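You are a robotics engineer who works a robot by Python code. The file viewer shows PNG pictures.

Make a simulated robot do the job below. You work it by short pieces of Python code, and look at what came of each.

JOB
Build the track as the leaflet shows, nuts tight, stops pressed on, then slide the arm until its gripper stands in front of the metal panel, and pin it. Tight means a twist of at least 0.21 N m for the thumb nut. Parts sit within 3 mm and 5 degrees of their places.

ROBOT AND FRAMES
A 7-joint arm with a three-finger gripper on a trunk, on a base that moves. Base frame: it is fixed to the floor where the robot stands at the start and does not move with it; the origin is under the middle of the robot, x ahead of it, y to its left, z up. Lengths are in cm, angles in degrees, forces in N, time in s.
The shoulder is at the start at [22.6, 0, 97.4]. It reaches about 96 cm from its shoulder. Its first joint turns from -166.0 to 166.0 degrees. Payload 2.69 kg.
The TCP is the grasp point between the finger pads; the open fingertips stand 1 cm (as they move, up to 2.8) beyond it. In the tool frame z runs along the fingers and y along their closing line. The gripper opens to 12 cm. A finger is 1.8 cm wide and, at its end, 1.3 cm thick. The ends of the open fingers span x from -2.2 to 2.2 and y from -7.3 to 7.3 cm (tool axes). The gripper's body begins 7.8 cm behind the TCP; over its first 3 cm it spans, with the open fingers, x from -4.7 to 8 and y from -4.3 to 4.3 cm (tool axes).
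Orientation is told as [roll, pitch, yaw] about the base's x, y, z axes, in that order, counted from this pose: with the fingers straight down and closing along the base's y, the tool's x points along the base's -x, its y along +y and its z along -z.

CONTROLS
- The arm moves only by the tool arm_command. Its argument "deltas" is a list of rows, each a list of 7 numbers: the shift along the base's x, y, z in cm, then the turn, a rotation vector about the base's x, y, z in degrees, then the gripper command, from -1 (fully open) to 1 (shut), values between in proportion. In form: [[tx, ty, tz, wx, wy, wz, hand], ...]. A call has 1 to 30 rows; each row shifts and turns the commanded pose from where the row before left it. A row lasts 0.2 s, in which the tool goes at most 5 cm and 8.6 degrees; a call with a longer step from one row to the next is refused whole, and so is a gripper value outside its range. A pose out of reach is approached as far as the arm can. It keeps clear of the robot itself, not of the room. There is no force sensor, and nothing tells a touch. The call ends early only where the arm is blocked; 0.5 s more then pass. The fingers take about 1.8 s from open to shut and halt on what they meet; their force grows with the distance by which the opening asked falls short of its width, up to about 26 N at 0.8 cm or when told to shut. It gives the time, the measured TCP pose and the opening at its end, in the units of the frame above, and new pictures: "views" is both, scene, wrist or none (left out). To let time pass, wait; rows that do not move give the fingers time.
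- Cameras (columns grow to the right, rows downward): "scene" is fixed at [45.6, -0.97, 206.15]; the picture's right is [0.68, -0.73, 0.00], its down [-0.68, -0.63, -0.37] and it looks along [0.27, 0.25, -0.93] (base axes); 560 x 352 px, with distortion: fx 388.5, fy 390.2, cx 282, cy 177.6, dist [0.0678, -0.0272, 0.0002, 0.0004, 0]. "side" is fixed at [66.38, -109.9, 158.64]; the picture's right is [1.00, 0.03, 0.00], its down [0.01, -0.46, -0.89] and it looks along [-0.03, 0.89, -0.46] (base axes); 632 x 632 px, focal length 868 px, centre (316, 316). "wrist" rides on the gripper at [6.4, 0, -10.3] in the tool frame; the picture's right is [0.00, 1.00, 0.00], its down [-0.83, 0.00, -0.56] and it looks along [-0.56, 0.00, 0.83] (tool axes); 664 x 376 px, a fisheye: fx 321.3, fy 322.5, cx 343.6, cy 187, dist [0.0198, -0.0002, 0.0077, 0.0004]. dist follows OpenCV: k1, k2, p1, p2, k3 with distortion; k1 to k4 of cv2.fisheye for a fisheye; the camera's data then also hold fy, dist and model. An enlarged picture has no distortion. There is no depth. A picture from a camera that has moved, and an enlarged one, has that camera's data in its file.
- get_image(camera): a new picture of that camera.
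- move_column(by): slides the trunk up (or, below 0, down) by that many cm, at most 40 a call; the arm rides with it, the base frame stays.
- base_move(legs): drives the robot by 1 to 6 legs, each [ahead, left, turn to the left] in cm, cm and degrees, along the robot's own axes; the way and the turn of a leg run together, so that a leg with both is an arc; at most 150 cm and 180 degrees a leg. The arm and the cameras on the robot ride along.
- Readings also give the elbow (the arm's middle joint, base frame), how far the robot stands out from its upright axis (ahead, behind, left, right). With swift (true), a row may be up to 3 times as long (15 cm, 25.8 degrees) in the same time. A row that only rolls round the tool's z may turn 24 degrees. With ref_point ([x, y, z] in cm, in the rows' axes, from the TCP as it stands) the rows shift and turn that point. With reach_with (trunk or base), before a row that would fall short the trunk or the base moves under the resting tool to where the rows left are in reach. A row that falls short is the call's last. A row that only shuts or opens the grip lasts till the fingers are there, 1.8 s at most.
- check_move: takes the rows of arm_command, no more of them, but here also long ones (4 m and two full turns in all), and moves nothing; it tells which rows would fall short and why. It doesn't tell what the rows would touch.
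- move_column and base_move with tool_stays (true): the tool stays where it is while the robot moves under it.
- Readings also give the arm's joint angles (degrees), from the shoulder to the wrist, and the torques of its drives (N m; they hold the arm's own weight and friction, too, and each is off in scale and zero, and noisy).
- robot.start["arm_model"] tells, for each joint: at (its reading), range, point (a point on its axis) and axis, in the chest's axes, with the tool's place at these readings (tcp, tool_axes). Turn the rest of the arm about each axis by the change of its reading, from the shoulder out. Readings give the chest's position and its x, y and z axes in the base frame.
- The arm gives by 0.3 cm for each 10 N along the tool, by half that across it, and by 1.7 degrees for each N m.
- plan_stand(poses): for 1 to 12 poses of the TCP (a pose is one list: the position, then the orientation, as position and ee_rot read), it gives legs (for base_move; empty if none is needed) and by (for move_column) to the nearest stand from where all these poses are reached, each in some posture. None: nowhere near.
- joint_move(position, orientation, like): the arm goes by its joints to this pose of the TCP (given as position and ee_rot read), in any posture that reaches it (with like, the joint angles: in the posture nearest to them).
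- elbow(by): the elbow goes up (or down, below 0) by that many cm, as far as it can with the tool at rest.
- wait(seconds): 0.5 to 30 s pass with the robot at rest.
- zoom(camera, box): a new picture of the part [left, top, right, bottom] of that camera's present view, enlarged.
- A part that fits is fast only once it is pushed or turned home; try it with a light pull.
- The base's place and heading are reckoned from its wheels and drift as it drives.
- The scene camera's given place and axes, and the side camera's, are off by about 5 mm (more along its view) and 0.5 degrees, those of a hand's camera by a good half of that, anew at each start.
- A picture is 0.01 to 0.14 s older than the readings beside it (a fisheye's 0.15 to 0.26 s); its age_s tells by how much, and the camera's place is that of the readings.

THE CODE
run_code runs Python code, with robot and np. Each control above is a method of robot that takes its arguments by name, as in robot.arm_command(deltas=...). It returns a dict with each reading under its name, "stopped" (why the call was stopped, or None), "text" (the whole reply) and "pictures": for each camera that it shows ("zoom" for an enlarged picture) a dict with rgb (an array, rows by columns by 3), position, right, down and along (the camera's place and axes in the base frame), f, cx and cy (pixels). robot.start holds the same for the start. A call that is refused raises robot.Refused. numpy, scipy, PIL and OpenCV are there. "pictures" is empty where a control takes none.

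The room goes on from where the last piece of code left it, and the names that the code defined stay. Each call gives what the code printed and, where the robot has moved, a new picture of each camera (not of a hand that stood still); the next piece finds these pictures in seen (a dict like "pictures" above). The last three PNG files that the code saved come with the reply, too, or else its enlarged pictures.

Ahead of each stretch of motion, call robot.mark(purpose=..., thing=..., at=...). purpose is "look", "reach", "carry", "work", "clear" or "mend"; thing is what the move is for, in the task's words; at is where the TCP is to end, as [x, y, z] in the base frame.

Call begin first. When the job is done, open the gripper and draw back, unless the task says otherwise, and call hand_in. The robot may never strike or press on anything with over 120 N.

Request:
begin()

```text
The code runs in /workdir/runs/start0.
time_s: 0.0
position: [44.79, -22.36, 107.0]
ee_rot: [0.0, 0.1, 0.0]
finger_gap: 12.01
joint angles: [-22.3, 116.0, 50.0, 112.7, 47.6, 111.3, 71.6]
joint torques: [0.36, 10.27, -6.65, -4.01, 0.02, 0.0, 0.02]
elbow: [52.28, 9.36, 115.09]
trunk travel left (down, up): [-55.1, 6.2]
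robot x, y, heading: [0.1, 0.26, -0.1]
stands out: [60.1, 30.6, 30.6, 30.6]
chest position: [12.6, 0.08, 97.33]
chest axes: [[1.0, 0.0, 0.0], [0.0, 1.0, 0.0], [0.0, 0.0, 1.0]]
at 0 s; pictures: scene, wrist, side
```

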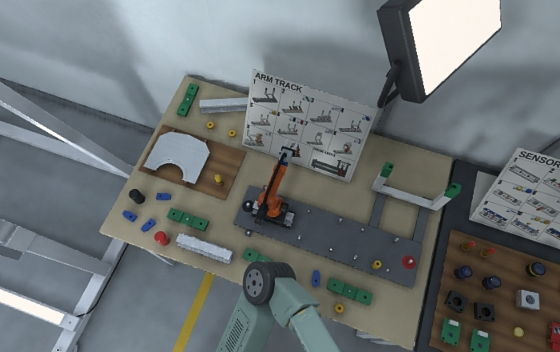

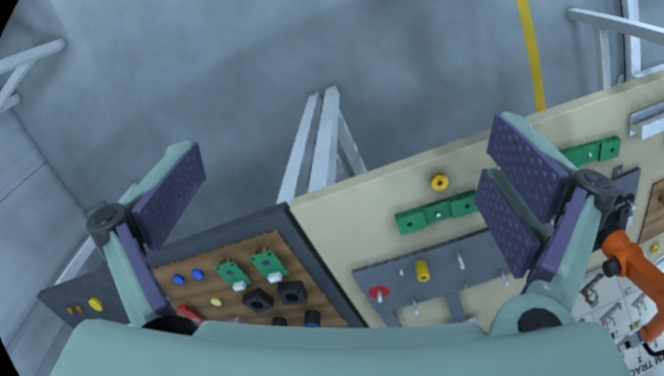

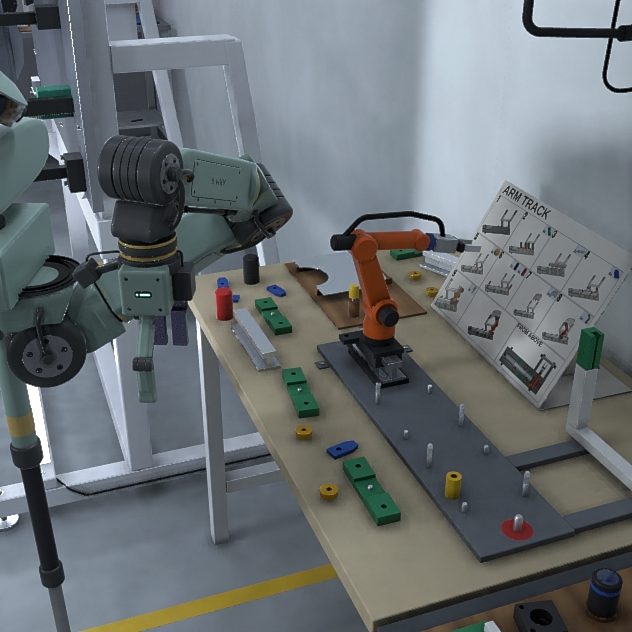

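```python
from PIL import Image
import cv2, json
def save(p,name):
    Image.fromarray(np.asarray(p['rgb']).astype(np.uint8)).save(name)
r=robot.zoom(camera='scene',box=[235,60,385,190])
z=r['pictures']['zoom']; print({k:v for k,v in z.items() if k!='rgb'}, z['rgb'].shape); save(z,'a.png')
r=robot.zoom(camera='side',box=[425,170,632,420])
z=r['pictures']['zoom']; print({k:v for k,v in z.items() if k!='rgb'}, z['rgb'].shape); save(z,'b.png')
print(robot.start.keys())
print(robot.start['arm_model'])
for c,p in robot.start['pictures'].items(): print(c,{k:v for k,v in p.items() if k!='rgb'})
```

```text
{'position': array([ 45.6 ,  -0.97, 206.15]), 'right': array([ 0.68  , -0.7332,  0.    ]), 'down': array([-0.6801, -0.6308, -0.3737]), 'along': array([ 0.274 ,  0.2541, -0.9276]), 'f': 1056.0, 'cx': 204.4, 'cy': 316.3, 'age_s': 0.104} (350, 560, 3)
{'position': array([  66.38, -109.9 ,  158.64]), 'right': array([0.9995, 0.031 , 0.    ]), 'down': array([ 0.0144, -0.4632, -0.8861]), 'along': array([-0.0275,  0.8857, -0.4635]), 'f': 2194.8, 'cx': -166.8, 'cy': 369.1, 'age_s': 0.109} (632, 632, 3)
dict_keys(['stopped', 'text', 'time_s', 'position', 'ee_rot', 'finger_gap', 'joint angles', 'joint torques', 'elbow', 'trunk travel left (down, up)', 'robot x, y, heading', 'stands out', 'chest position', 'chest axes', 'pictures', 'arm_model'])
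{'at': [-22.26, 116.02, 50.03, 112.73, 47.64, 111.28, 71.58], 'range': [[-164.0, 164.0], [-66.0, 124.0], [-147.0, 147.0], [2.0, 147.0], [-164.0, 164.0], [-115.0, 115.0], [-172.0, 172.0]], 'point': [[10.0, 0.0, 10.0], [10.0, 0.0, 0.0], [18.98, 3.68, 4.74], [40.05, 9.37, 17.83], [39.4, -0.82, 24.22], [32.2, -22.46, 33.11], [32.2, -22.46, 26.11]], 'axis': [[0.0, 0.0, -1.0], [0.3787, -0.9255, 0.0], [0.8317, 0.3404, 0.4387], [0.5544, -0.4672, -0.6887], [-0.2942, -0.8842, 0.363], [0.9488, -0.3158, -0.0002], [-0.0002, 0.0001, -1.0]], 'slides': [False, False, False, False, False, False, False], 'tcp': [32.2, -22.46, 9.57], 'tool_axes': [[-1.0, -0.0002, 0.0002], [-0.0002, 1.0, 0.0001], [-0.0002, 0.0001, -1.0]]}
scene {'position': array([ 45.6 ,  -0.97, 206.15]), 'right': array([ 0.68  , -0.7332,  0.    ]), 'down': array([-0.6801, -0.6308, -0.3737]), 'along': array([ 0.274 ,  0.2541, -0.9276]), 'f': 388.5, 'cx': 282.0, 'cy': 177.6, 'fy': 390.2, 'dist': array([ 0.0678, -0.0272,  0.0002,  0.0004,  0.    ]), 'model': 'radial', 'age_s': 0.104}
wrist {'position': array([ 38.36, -22.45, 117.41]), 'right': array([-0.0044,  1.    , -0.    ]), 'down': array([0.8317, 0.0037, 0.5553]), 'along': array([ 0.5553,  0.0024, -0.8317]), 'f': 321.3, 'cx': 343.6, 'cy': 187.0, 'fy': 322.5, 'dist': array([ 0.0198, -0.0002,  0.0077,  0.0004]), 'model': 'fisheye', 'age_s': 0.221}
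side {'position': array([  66.38, -109.9 ,  158.64]), 'right': array([0.9995, 0.031 , 0.    ]), 'down': array([ 0.0144, -0.4632, -0.8861]), 'along': array([-0.0275,  0.8857, -0.4635]), 'f': 868.2, 'cx': 316.0, 'cy': 316.0, 'age_s': 0.109}
at 0 s; pictures: a.png, b.png
```

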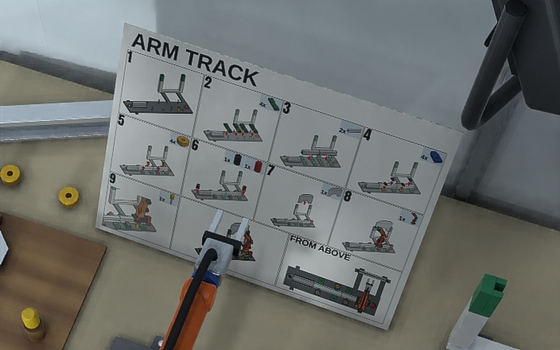

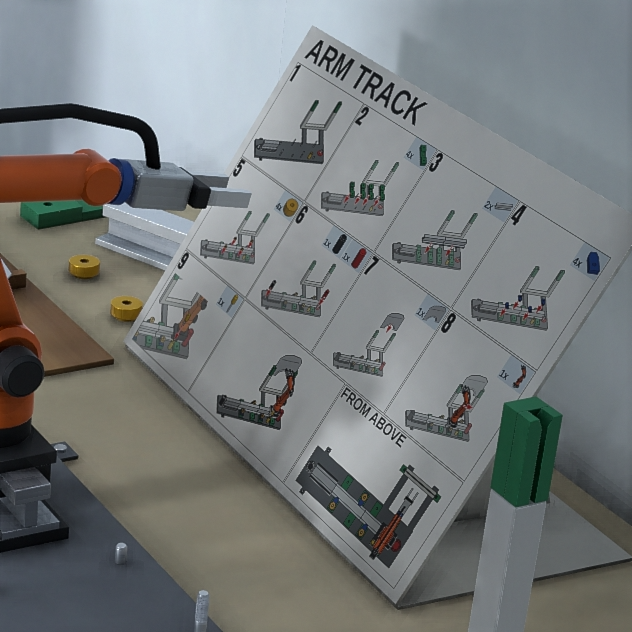

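```python
def Z(cam,box,name=None):
    r=robot.zoom(camera=cam,box=[float(b) for b in box]); z=r['pictures']['zoom']
    if name: save(z,name)
    return z
z1=Z('scene',[245,70,325,120],'a.png')
z2=Z('scene',[300,85,380,135],'b.png')
z3=Z('scene',[240,110,320,160],'c.png')
print(z1['f'])
```

```text
2725.0
at 0 s; pictures: a.png, b.png, c.png
```

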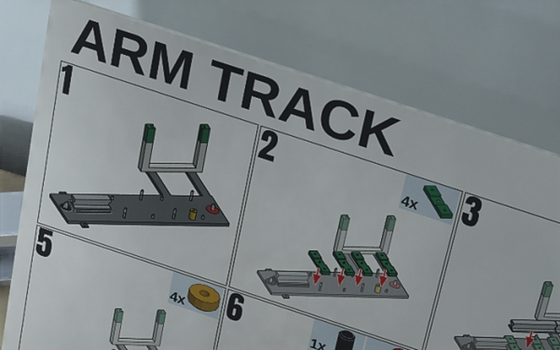

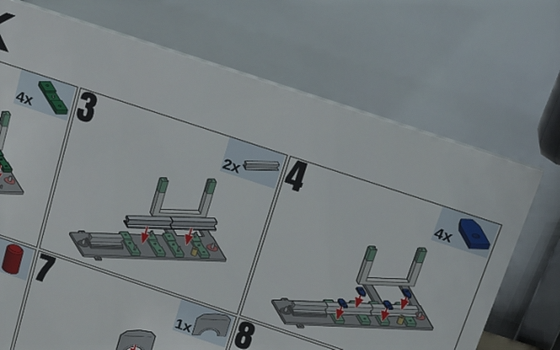

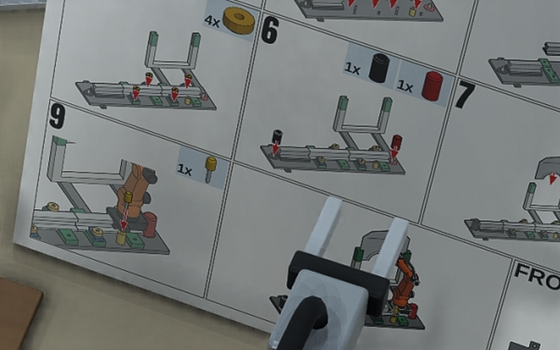

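```python
z1=Z('side',[470,190,570,290],'a.png')
z2=Z('side',[530,230,630,330],'b.png')
z3=Z('side',[490,310,590,410],'c.png')
print(z1['f'])
```

```text
5487.0
at 0 s; pictures: a.png, b.png, c.png
```

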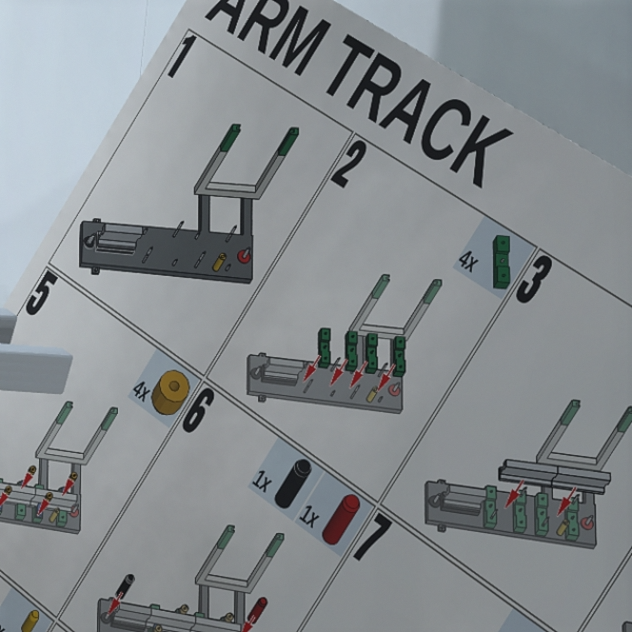

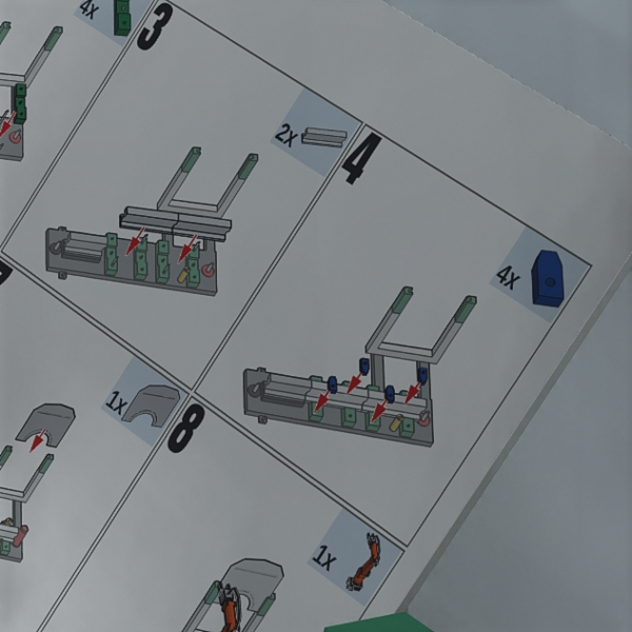

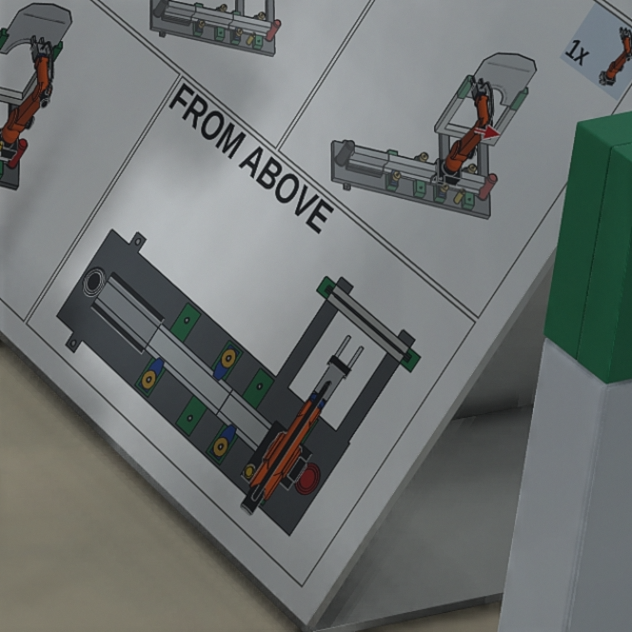

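```python
def ray(p,u,v):
    fx=p['f']; fy=p.get('fy',fx); m=p.get('model',None)
    K=np.array([[fx,0,p['cx']],[0,fy,p['cy']],[0,0,1.]])
    pt=np.array([[[u,v]]],float)
    if m=='fisheye':
        x,y=cv2.fisheye.undistortPoints(pt,K,np.array(p['dist'],float).reshape(4,1))[0,0]
    elif m=='radial':
        x,y=cv2.undistortPoints(pt,K,np.array(p['dist'],float))[0,0]
    else:
        x=(u-p['cx'])/fx; y=(v-p['cy'])/fy
    d=np.array(p['along'])+x*np.array(p['right'])+y*np.array(p['down'])
    return np.array(p['position'],float), d/np.linalg.norm(d)
def proj(p,P):
    P=np.asarray(P,float); sh=P.shape[:-1]; Q=P.reshape(-1,3)-np.array(p['position'])
    X=Q@np.array(p['right']);Y=Q@np.array(p['down']);W=Q@np.array(p['along'])
    fx=p['f']; fy=p.get('fy',fx); m=p.get('model',None)
    if m=='fisheye':
        r=np.hypot(X,Y); th=np.arctan2(r,W); k=p['dist']
        td=th*(1+k[0]*th**2+k[1]*th**4+k[2]*th**6+k[3]*th**8)
        x=X/np.maximum(r,1e-9)*td; y=Y/np.maximum(r,1e-9)*td
    else:
        x=X/W;y=Y/W
        if m=='radial':
            k1,k2,p1,p2,k3=p['dist']; r2=x*x+y*y; s=1+k1*r2+k2*r2**2+k3*r2**3
            x,y=x*s+2*p1*x*y+p2*(r2+2*x*x), y*s+p1*(r2+2*y*y)+2*p2*x*y
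    return np.stack([fx*x+p['cx'],fy*y+p['cy']],-1).reshape(sh+(2,))
def onz(p,u,v,z):
    o,d=ray(p,u,v); return o+d*(z-o[2])/d[2]
def tri(*obs):
    A=np.zeros((3,3));b=np.zeros(3);R=[]
    for p,u,v in obs:
        o,d=ray(p,u,v); M=np.eye(3)-np.outer(d,d); A+=M;b+=M@o;R.append((o,M))
    X=np.linalg.solve(A,b)
    return X,[round(float(np.linalg.norm(M@(X-o))),3) for o,M in R]
np.set_printoptions(precision=2,suppress=True,linewidth=160)
sc1=Z('scene',[225,175,345,250],'a.png')
sc2=Z('scene',[320,215,440,290],'b.png')
sd1=Z('side',[330,370,560,600],'c.png')
```

```text
at 0 s; pictures: a.png, b.png, c.png
```

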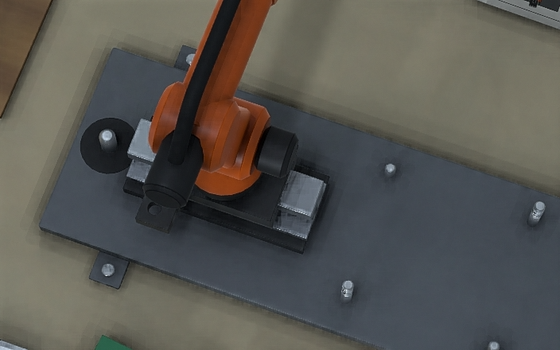

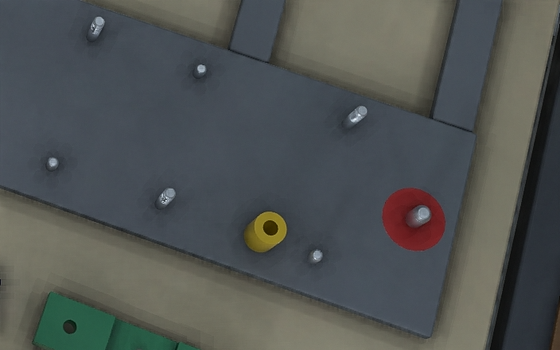

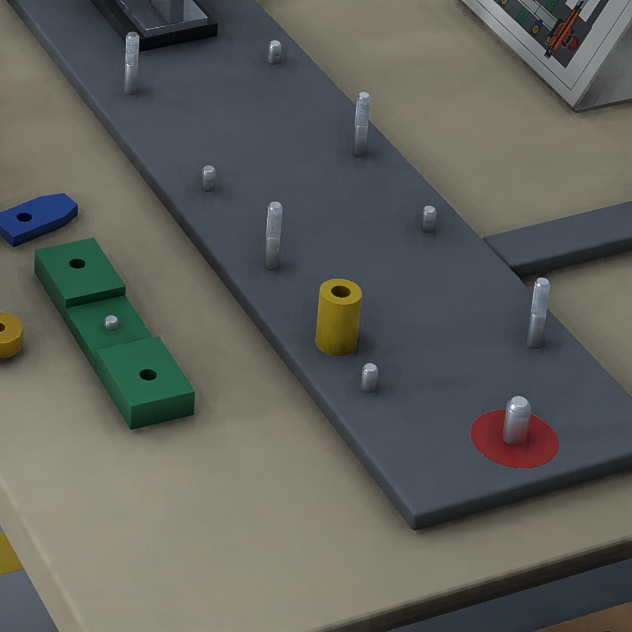

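```python
sc3=Z('scene',[110,180,240,261],'a.png')
sc4=Z('scene',[130,120,260,201],'b.png')
sc5=Z('scene',[160,70,280,145],'c.png')
```

```text
at 0 s; pictures: a.png, b.png, c.png
```

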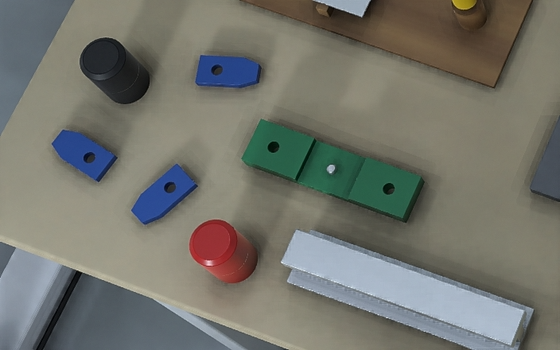

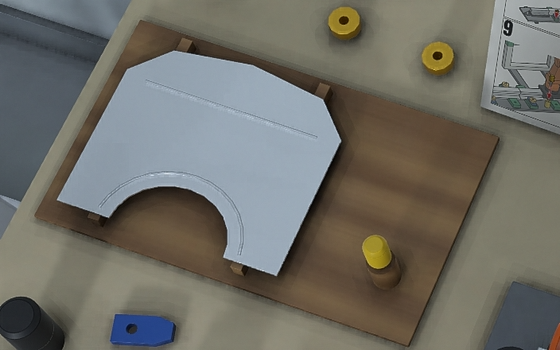

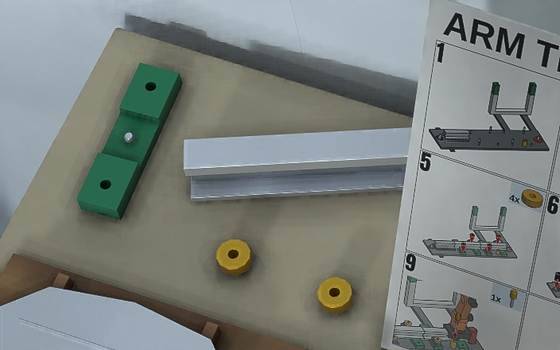

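```python
sd2=Z('side',[200,245,330,375],'a.png')
sd3=Z('side',[310,280,430,400],'b.png')
sd4=Z('side',[270,360,410,500],'c.png')
```

```text
at 0 s; pictures: a.png, b.png, c.png
```

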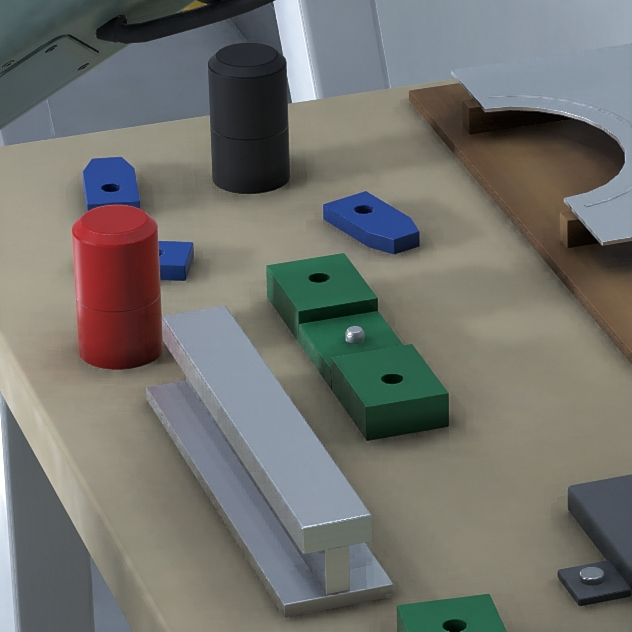

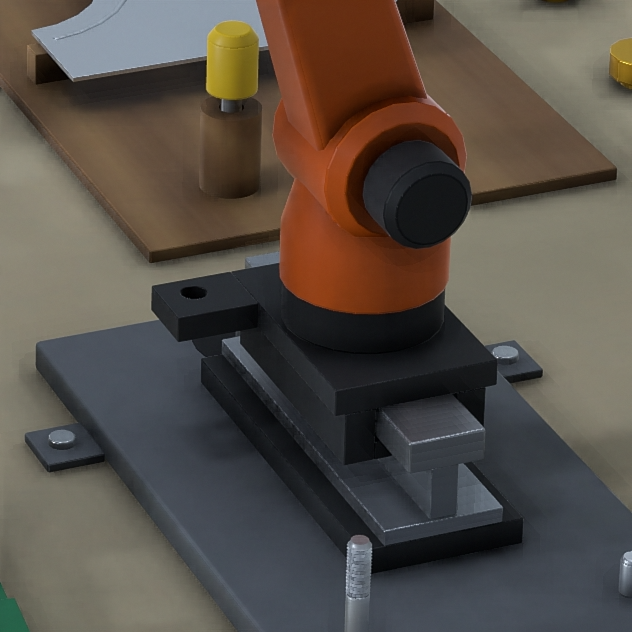

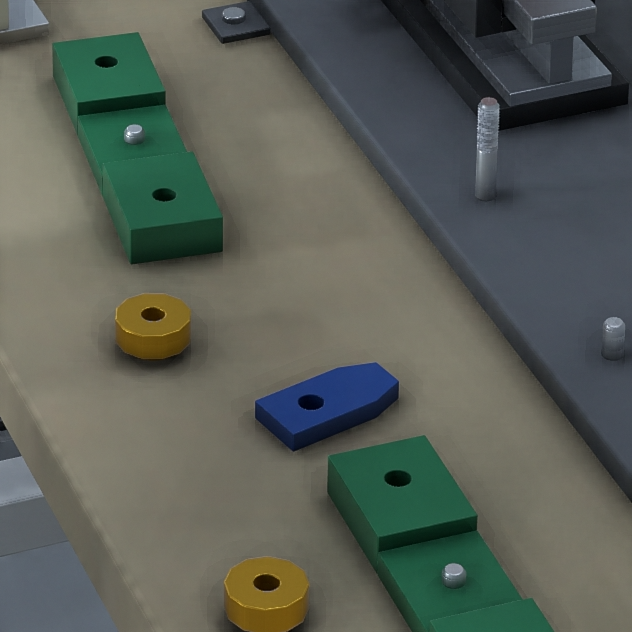

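```python
import time
def mosaic(cam,box,s=6):
    # undistorted pinhole mosaic at s x scale
    base=robot.start['pictures'][cam] if cam!='wrist' else None
    W,H=(560,350) if cam=='scene' else (632,632)
    tw,th=W/s,H/s
    xs=np.arange(box[0],box[2],tw*0.85); ys=np.arange(box[1],box[3],th*0.85)
    tiles=[]
    for y in ys:
        for x in xs:
            x0=min(x,W-tw);y0=min(y,(352 if cam=='scene' else 632)-th)
            tiles.append(Z(cam,[x0,y0,x0+tw,y0+th]))
    f=np.median([t['f'] for t in tiles])
    # bounds
    lo=np.array([1e9,1e9]);hi=-lo
    for t in tiles:
        h,w=t['rgb'].shape[:2]
        a=np.array([-t['cx'],-t['cy']])/t['f']*f; b=np.array([w-t['cx'],h-t['cy']])/t['f']*f
        lo=np.minimum(lo,a);hi=np.maximum(hi,b)
    lo=np.floor(lo); sz=np.ceil(hi-lo).astype(int)
    acc=np.zeros((sz[1],sz[0],3),np.float32); wt=np.zeros((sz[1],sz[0]),np.float32)
    for t in tiles:
        k=f/t['f']; h,w=t['rgb'].shape[:2]
        M=np.array([[k,0,-lo[0]-k*t['cx']],[0,k,-lo[1]-k*t['cy']]])
        yy,xx=np.mgrid[0:h,0:w]; ww=(np.minimum(np.minimum(xx,w-1-xx),np.minimum(yy,h-1-yy)).clip(0,30)).astype(np.float32)
        wi=cv2.warpAffine(ww,M,tuple(sz.tolist()))
        acc+=cv2.warpAffine(t['rgb'].astype(np.float32),M,tuple(sz.tolist()),flags=cv2.INTER_CUBIC)*wi[...,None]; wt+=wi
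    img=(acc/np.maximum(wt,1e-6)[...,None]).clip(0,255).astype(np.uint8)
    t=tiles[0]
    return dict(rgb=img,position=t['position'],right=t['right'],down=t['down'],along=t['along'],f=f,cx=-lo[0],cy=-lo[1])
t0=time.time()
MS=mosaic('scene',[95,60,470,350]); print(time.time()-t0,MS['rgb'].shape,MS['f'])
MD=mosaic('side',[180,170,632,632]); print(time.time()-t0,MD['rgb'].shape,MD['f'])
save(MS,'ms.png'); save(MD,'md.png')
import os; print(os.getcwd())
```

```text
32.63974952697754 (1747, 2453, 3) 2348.6000000000004
76.20177149772644 (2774, 2714, 3) 5210.9
/workdir/runs/start0
at 0 s; pictures: none, as the robot has not moved
```

View /workdir/runs/start0/ms.png

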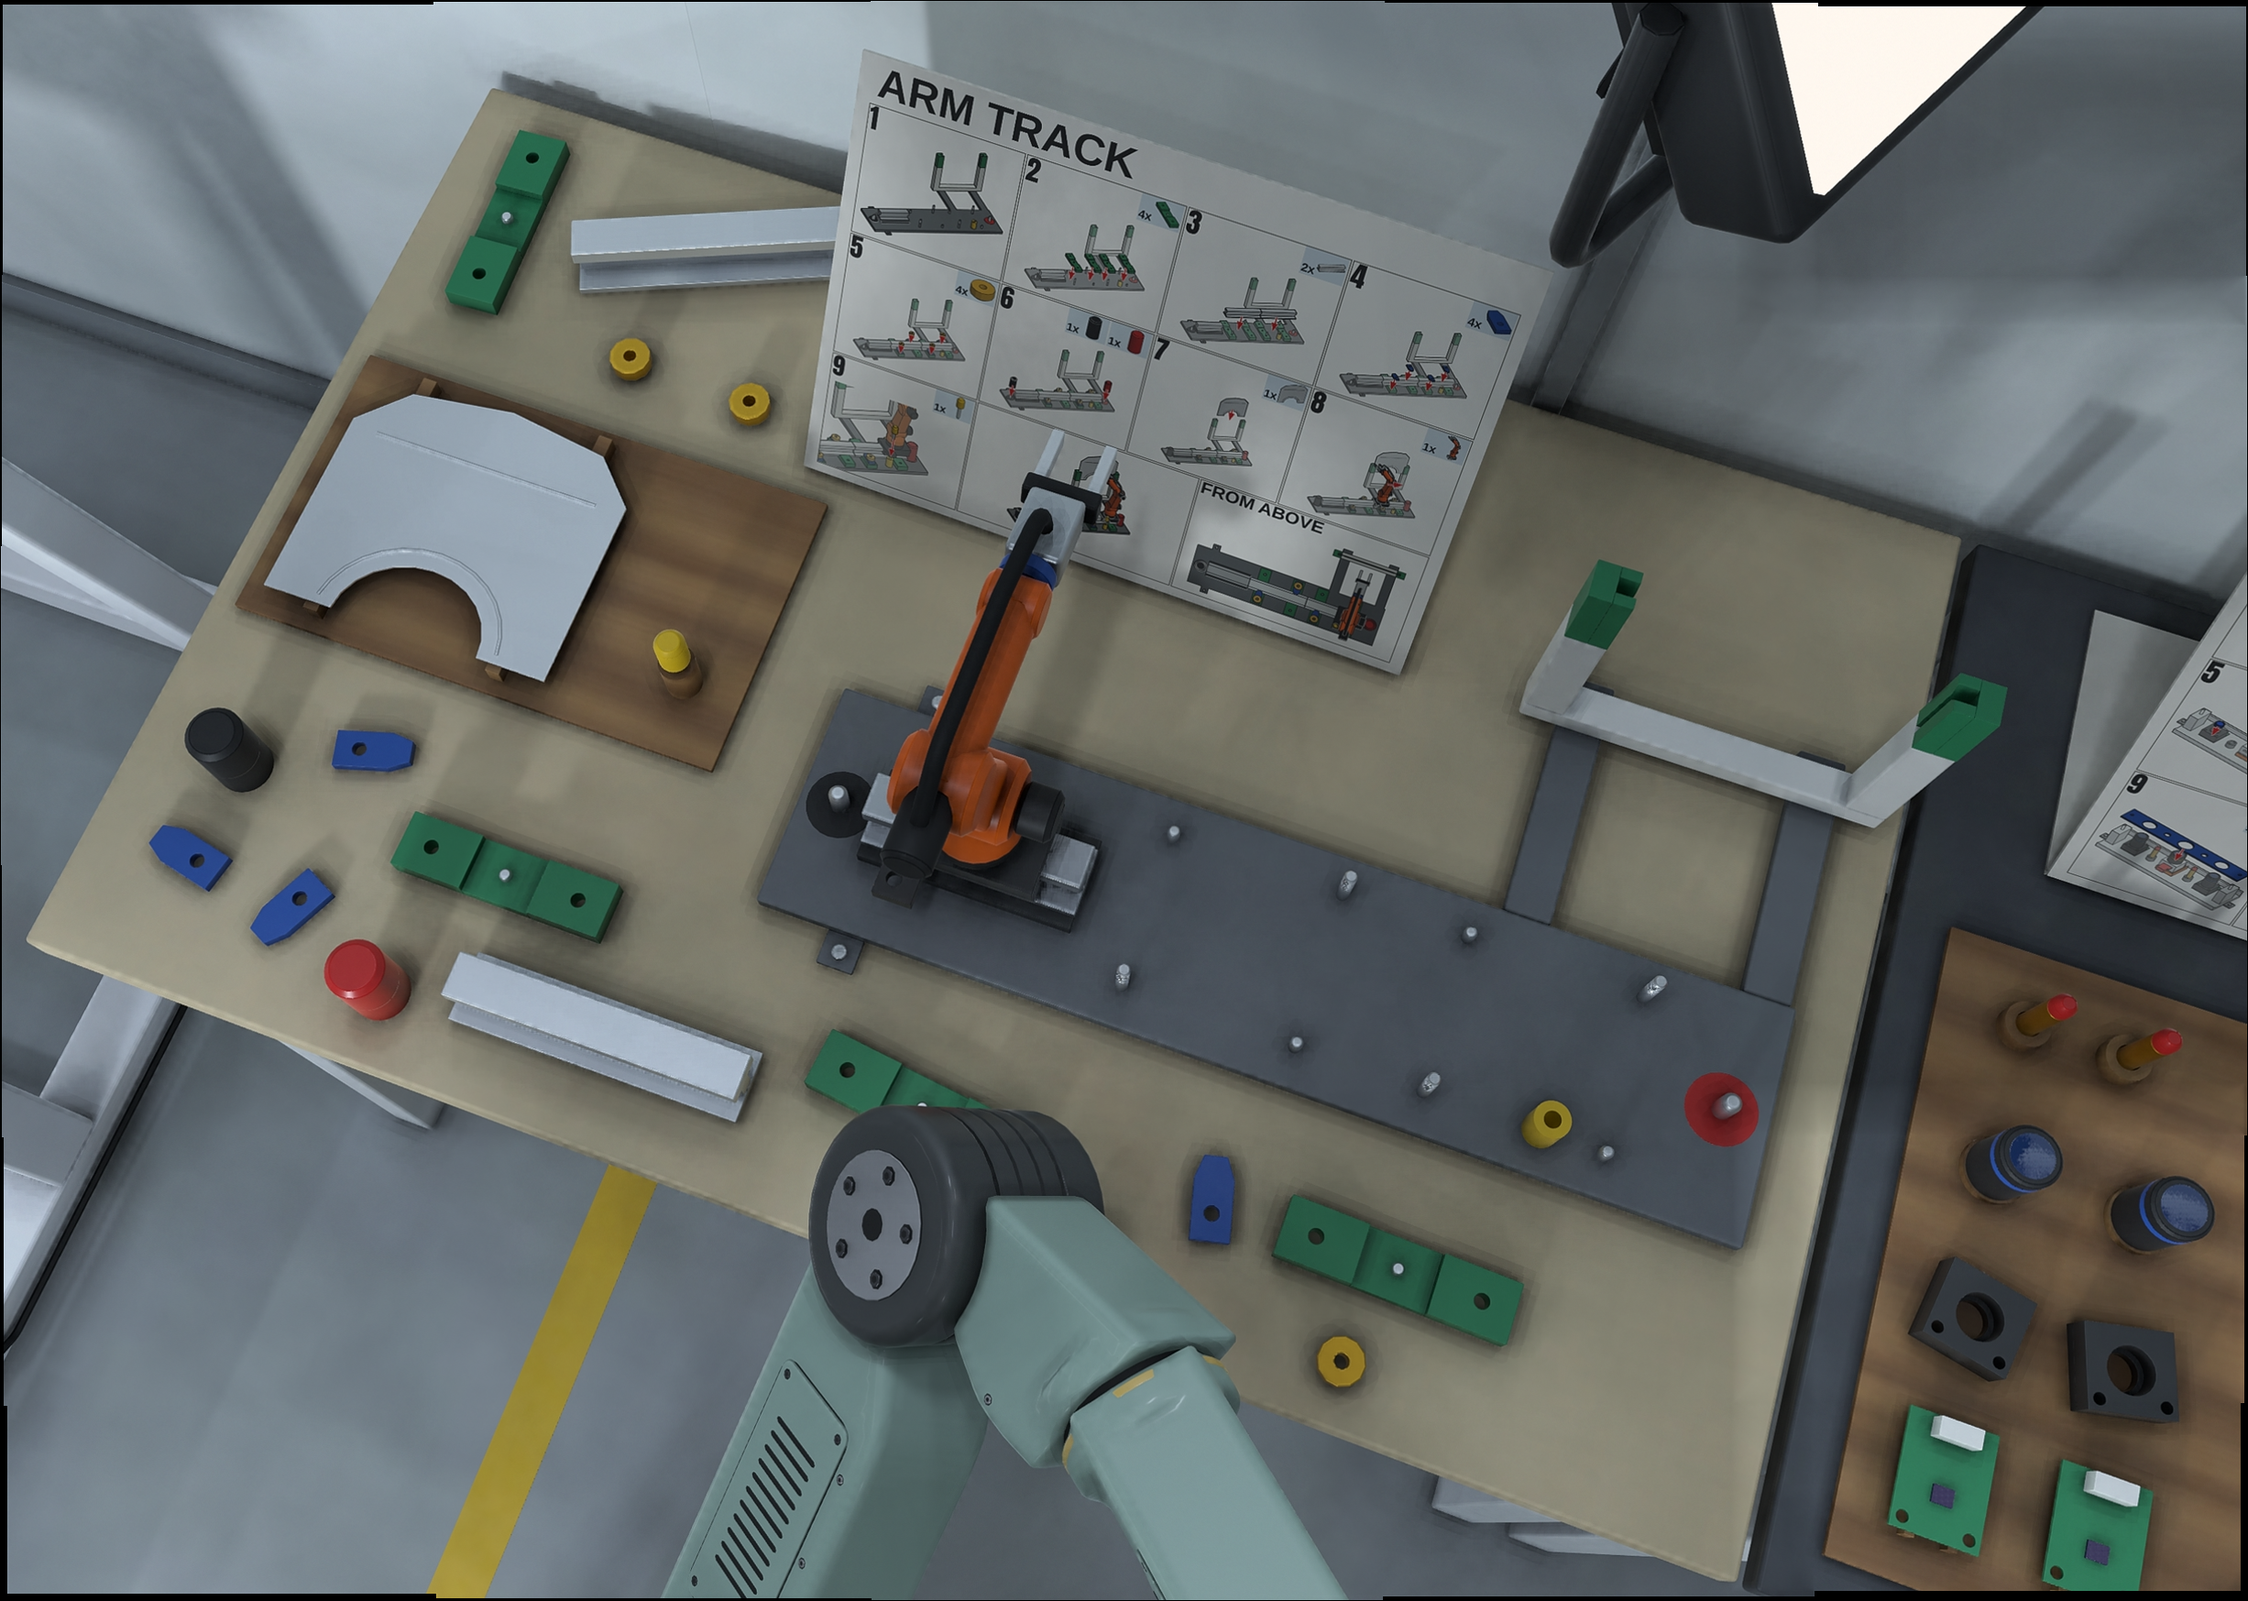

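View /workdir/runs/start0/md.png

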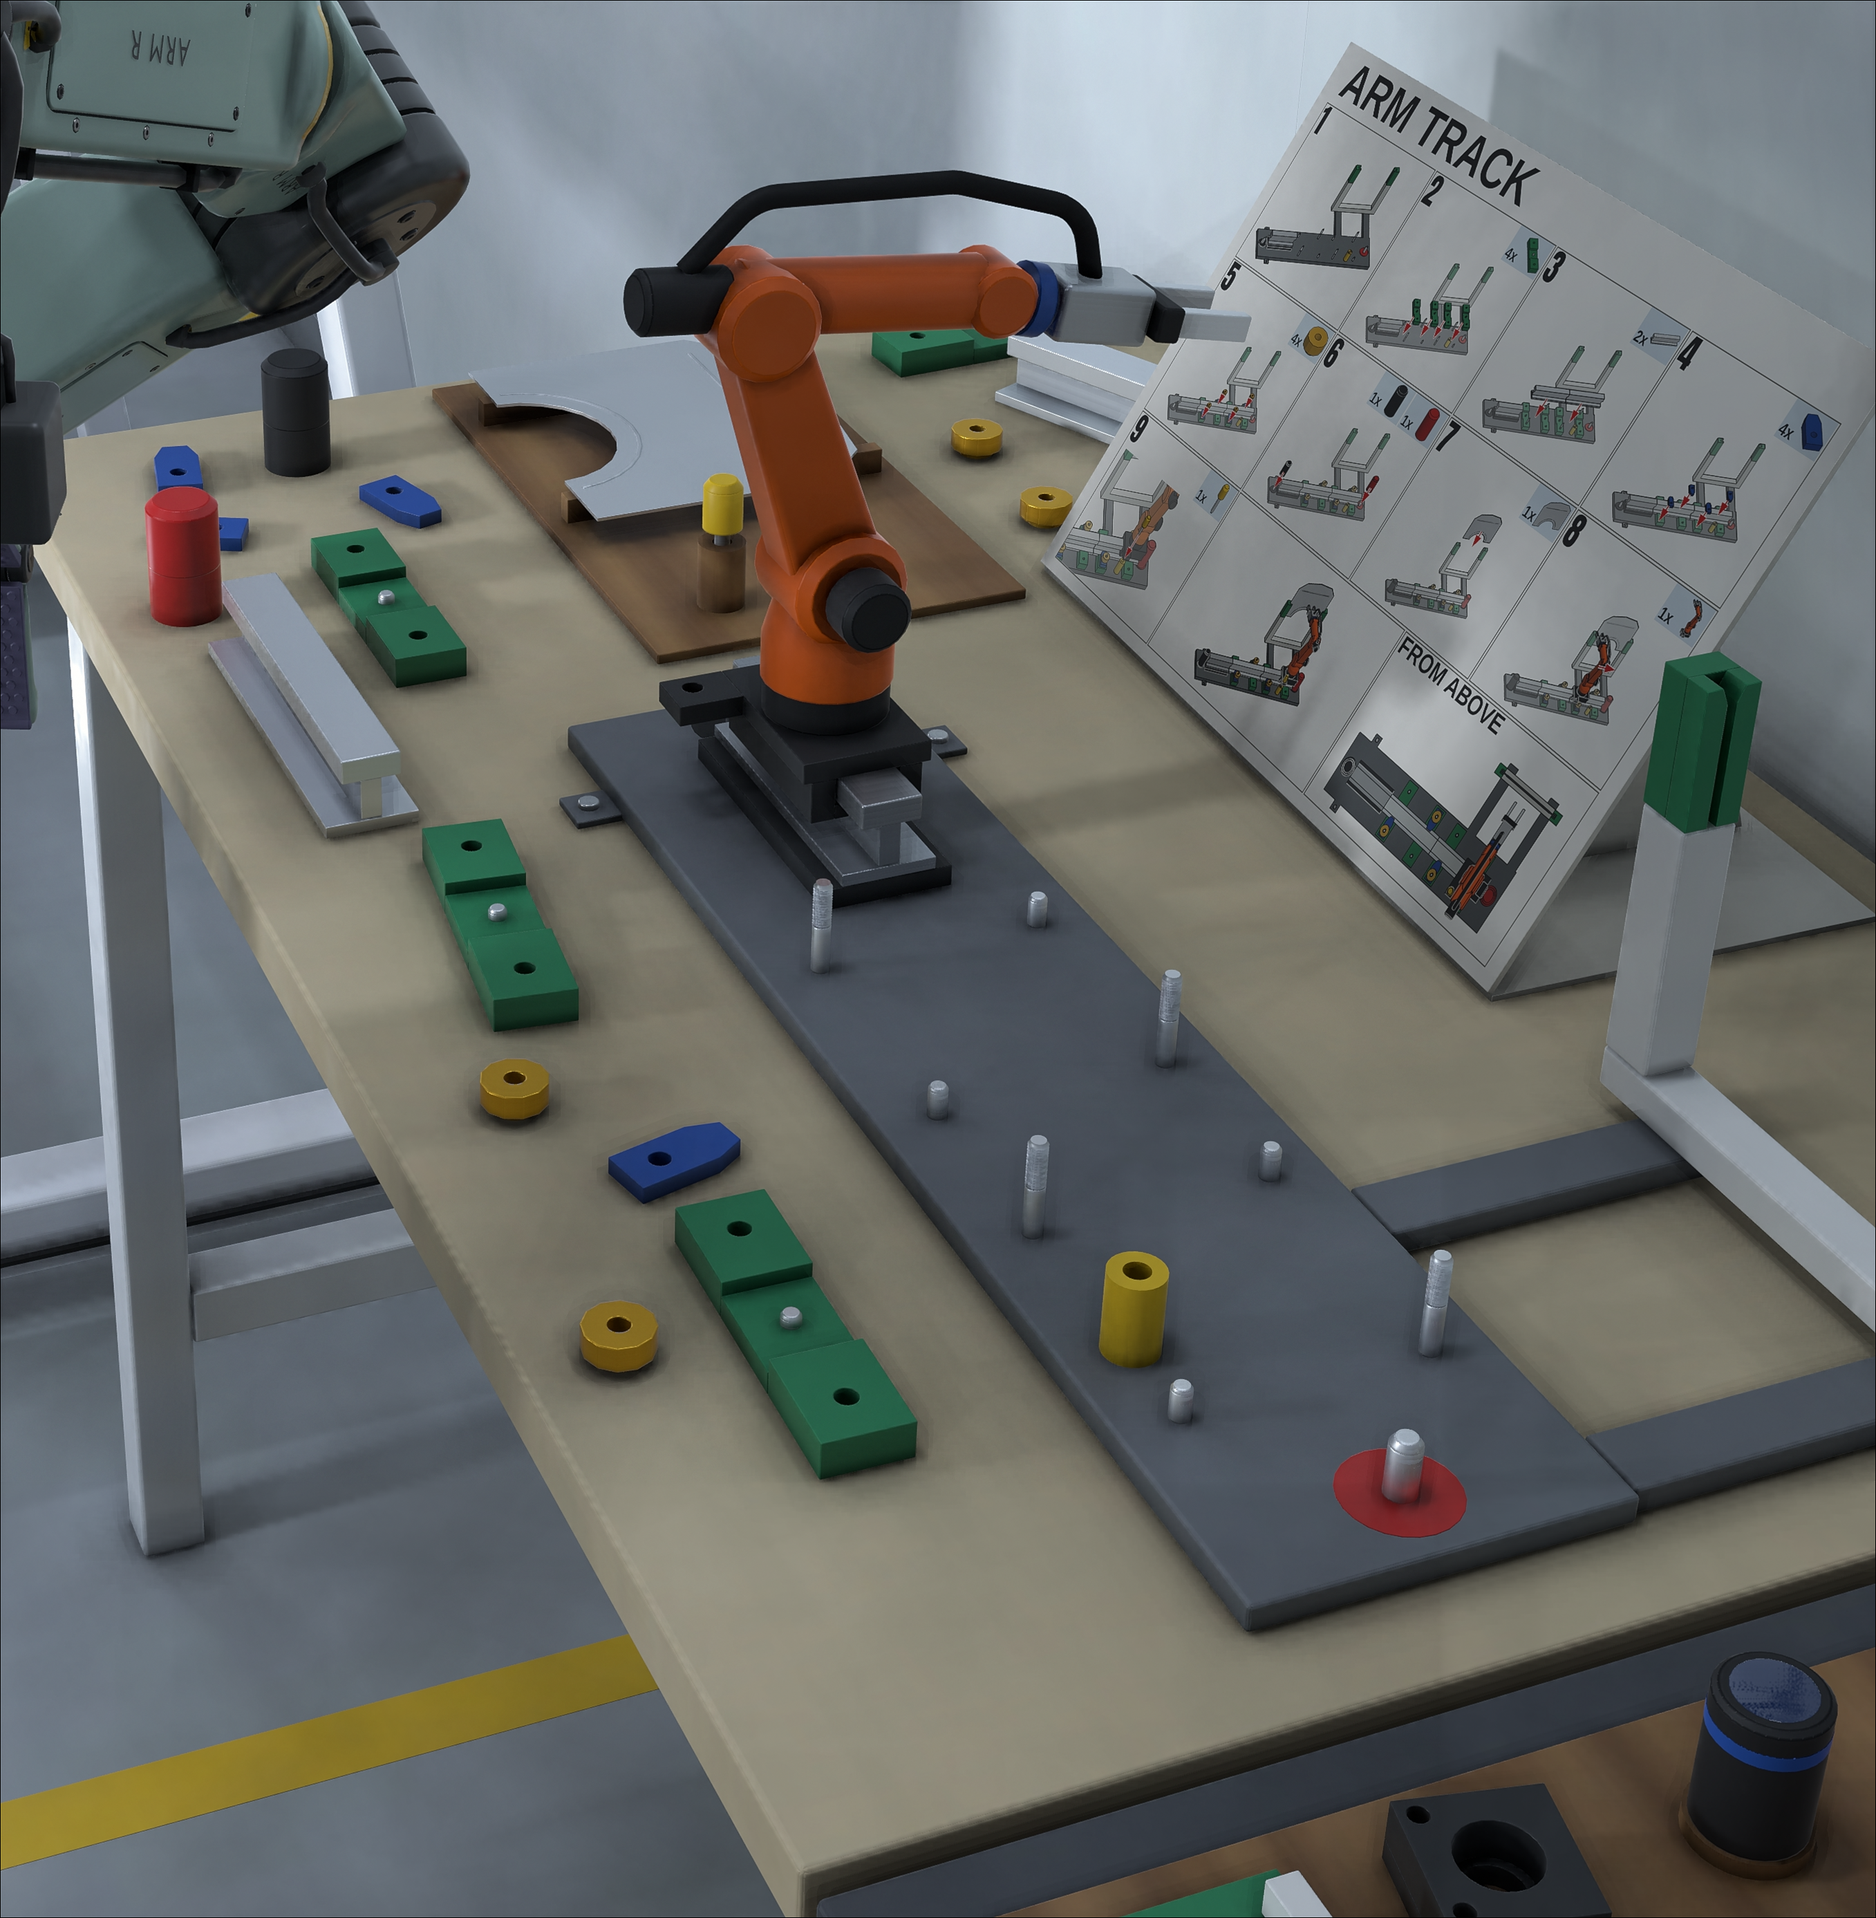

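```python
ks=2453/2280; kd=2714/1904
F={ # name: scene(displayed), side(displayed)
'st1':((1140,984),(835,896)),'pg1':((1191,843),(1053,908)),
'st2':((1370,890),(1190,988)),'pg2':((1316,1056),(952,1100)),
'st3':((1453,1094),(1053,1156)),'pg3':((1492,945),(1291,1162)),
'st4':((1683,996),(1464,1272)),'pg4':((1631,1168),(1199,1404)),
'sock':((1574.5,1135.5),(1154,1289)),'redpeg':((1757,1117),(1428,1457)),
'A1':((437,858.5),(360,556.5)),'A0':((511.5,887),(392,602)),'A2':((586,913),(424,644.5)),
'B1':((859.5,1085),(478,858)),
'C1':((1335,1253.5),(750,1246.5)),'C0':((1418,1286.5),(803,1332)),'C2':((1503,1320),(858.5,1417)),
'D1':((485.5,277.5),(931,341)),
'n1':((1360.5,1380.5),(628,1344)),'n3':((638.5,360.5),(991,435)),'n4':((759.5,406.5),(1061.5,504.5)),
'c1':((1229,1230.5),(669.5,1175.5)),'c2':((364.5,759.5),(399.5,497.5)),'c3':((199.5,873),(180,479)),
'red':((360,981),(184,507)),'black':((215,745),(299,363)),'pin':((678.5,654),(734,487)),
'bolt1':((851,965),(597,814)),'lug':((906,892),(702.5,697.5)),
'plc':((1765,1265),(1268,1633)),'plc2':((1818,1022),(1662,1520)),'plc3':((769,913),(577,738)),
'wood1':((722,780),(668,665)),'wood2':((838,513),(1040,600)),'pan1':((552,690),(607,527)),'pan2':((268,593),(475,380)),
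'lfTL':((876,50),(1371,43)),'lfBL':((816,472),(1058,572)),'lfBR':((1420,683),(1513,1012)),'tab':((1760,1603),(815,1897))}
def ps(u,v): return ((u+.5)*ks-.5,(v+.5)*ks-.5)
def pd(u,v): return ((u+.5)*kd-.5,(v+.5)*kd-.5)
P0={}
for k,(a,b) in F.items():
    X,e=tri((MS,*ps(*a)),(MD,*pd(*b))); P0[k]=X; print(k,X,e)
def ortho(p,o,ex,ey,w,h,s):
    u,v=np.meshgrid(np.arange(int(w*s))/s,np.arange(int(h*s))/s)
    P=np.array(o)+u[...,None]*np.array(ex)+v[...,None]*np.array(ey)
    uv=proj(p,P).astype(np.float32)
    return cv2.remap(np.asarray(p['rgb']),uv[...,0],uv[...,1],cv2.INTER_CUBIC)
ex=P0['lfBR']-P0['lfBL']; w=np.linalg.norm(ex); ex/=w; ey=P0['lfBL']-P0['lfTL']; h=np.linalg.norm(ey); ey/=h
print(w,h,ex@ey)
Image.fromarray(ortho(MD,P0['lfTL']-ex-ey,ex,ey,w+2,h+2,48)).save('leaf_d.png')
```

```text
st1 [72.29 15.23 80.4 ] [0.759, 0.759]
pg1 [81.56 19.17 77.51] [0.735, 0.735]
st2 [85.81  8.95 80.38] [0.707, 0.707]
pg2 [76.58  5.04 77.75] [0.659, 0.659]
st3 [79.61 -2.29 80.52] [0.667, 0.667]
pg3 [88.95  1.57 77.64] [0.635, 0.635]
st4 [93.16 -8.59 80.53] [0.611, 0.611]
pg4 [ 83.89 -12.57  77.9 ] [0.577, 0.577]
sock [82.61 -8.91 79.83] [0.601, 0.601]
redpeg [ 90.88 -16.1   78.82] [0.532, 0.532]
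A1 [49.67 52.93 76.41] [1.004, 1.004]
A0 [51.6  48.24 76.3 ] [1.024, 1.024]
A2 [53.54 43.6  76.45] [0.97, 0.97]
B1 [57.3  23.88 76.66] [0.857, 0.857]
C1 [68.81 -3.07 76.88] [0.676, 0.676]
C0 [70.64 -7.74 76.77] [0.657, 0.657]
C2 [ 72.43 -12.45  76.96] [0.625, 0.625]
D1 [79.81 82.49 75.61] [1.052, 1.052]
n1 [64.48 -8.59 76.78] [0.686, 0.686]
n3 [82.43 69.89 75.59] [0.958, 0.958]
n4 [85.51 61.25 75.66] [0.92, 0.92]
c1 [65.82  2.28 76.03] [0.726, 0.726]
c2 [50.94 61.61 75.5 ] [1.056, 1.056]
c3 [39.16 63.36 75.62] [1.111, 1.111]
red [41.6  48.64 81.17] [1.012, 1.012]
black [45.29 66.38 81.  ] [1.165, 1.165]
pin [68.25 49.57 82.06] [0.985, 0.985]
bolt1 [62.26 29.62 75.51] [0.86, 0.86]
lug [66.83 28.84 81.9 ] [0.875, 0.875]
plc [ 85.13 -21.72  76.35] [0.53, 0.53]
plc2 [ 98.95 -15.78  76.08] [0.497, 0.497]
plc3 [61.15 35.49 76.03] [0.913, 0.913]
wood1 [65.27 44.07 75.24] [0.894, 0.894]
wood2 [83.69 52.05 74.83] [0.92, 0.92]
pan1 [61.99 55.83 76.76] [0.98, 0.98]
pan2 [54.16 74.46 76.51] [1.093, 1.093]
lfTL [ 99.11  61.23 100.71] [0.759, 0.759]
lfBL [84.87 55.33 74.74] [0.917, 0.917]
lfBR [100.25  15.81  74.98] [0.613, 0.613]
tab [ 70.51 -32.21  75.56] [0.571, 0.571]
42.408009317147474 30.200720074691013 0.006218726614188124
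at 0 s; pictures: none, as the robot has not moved
```

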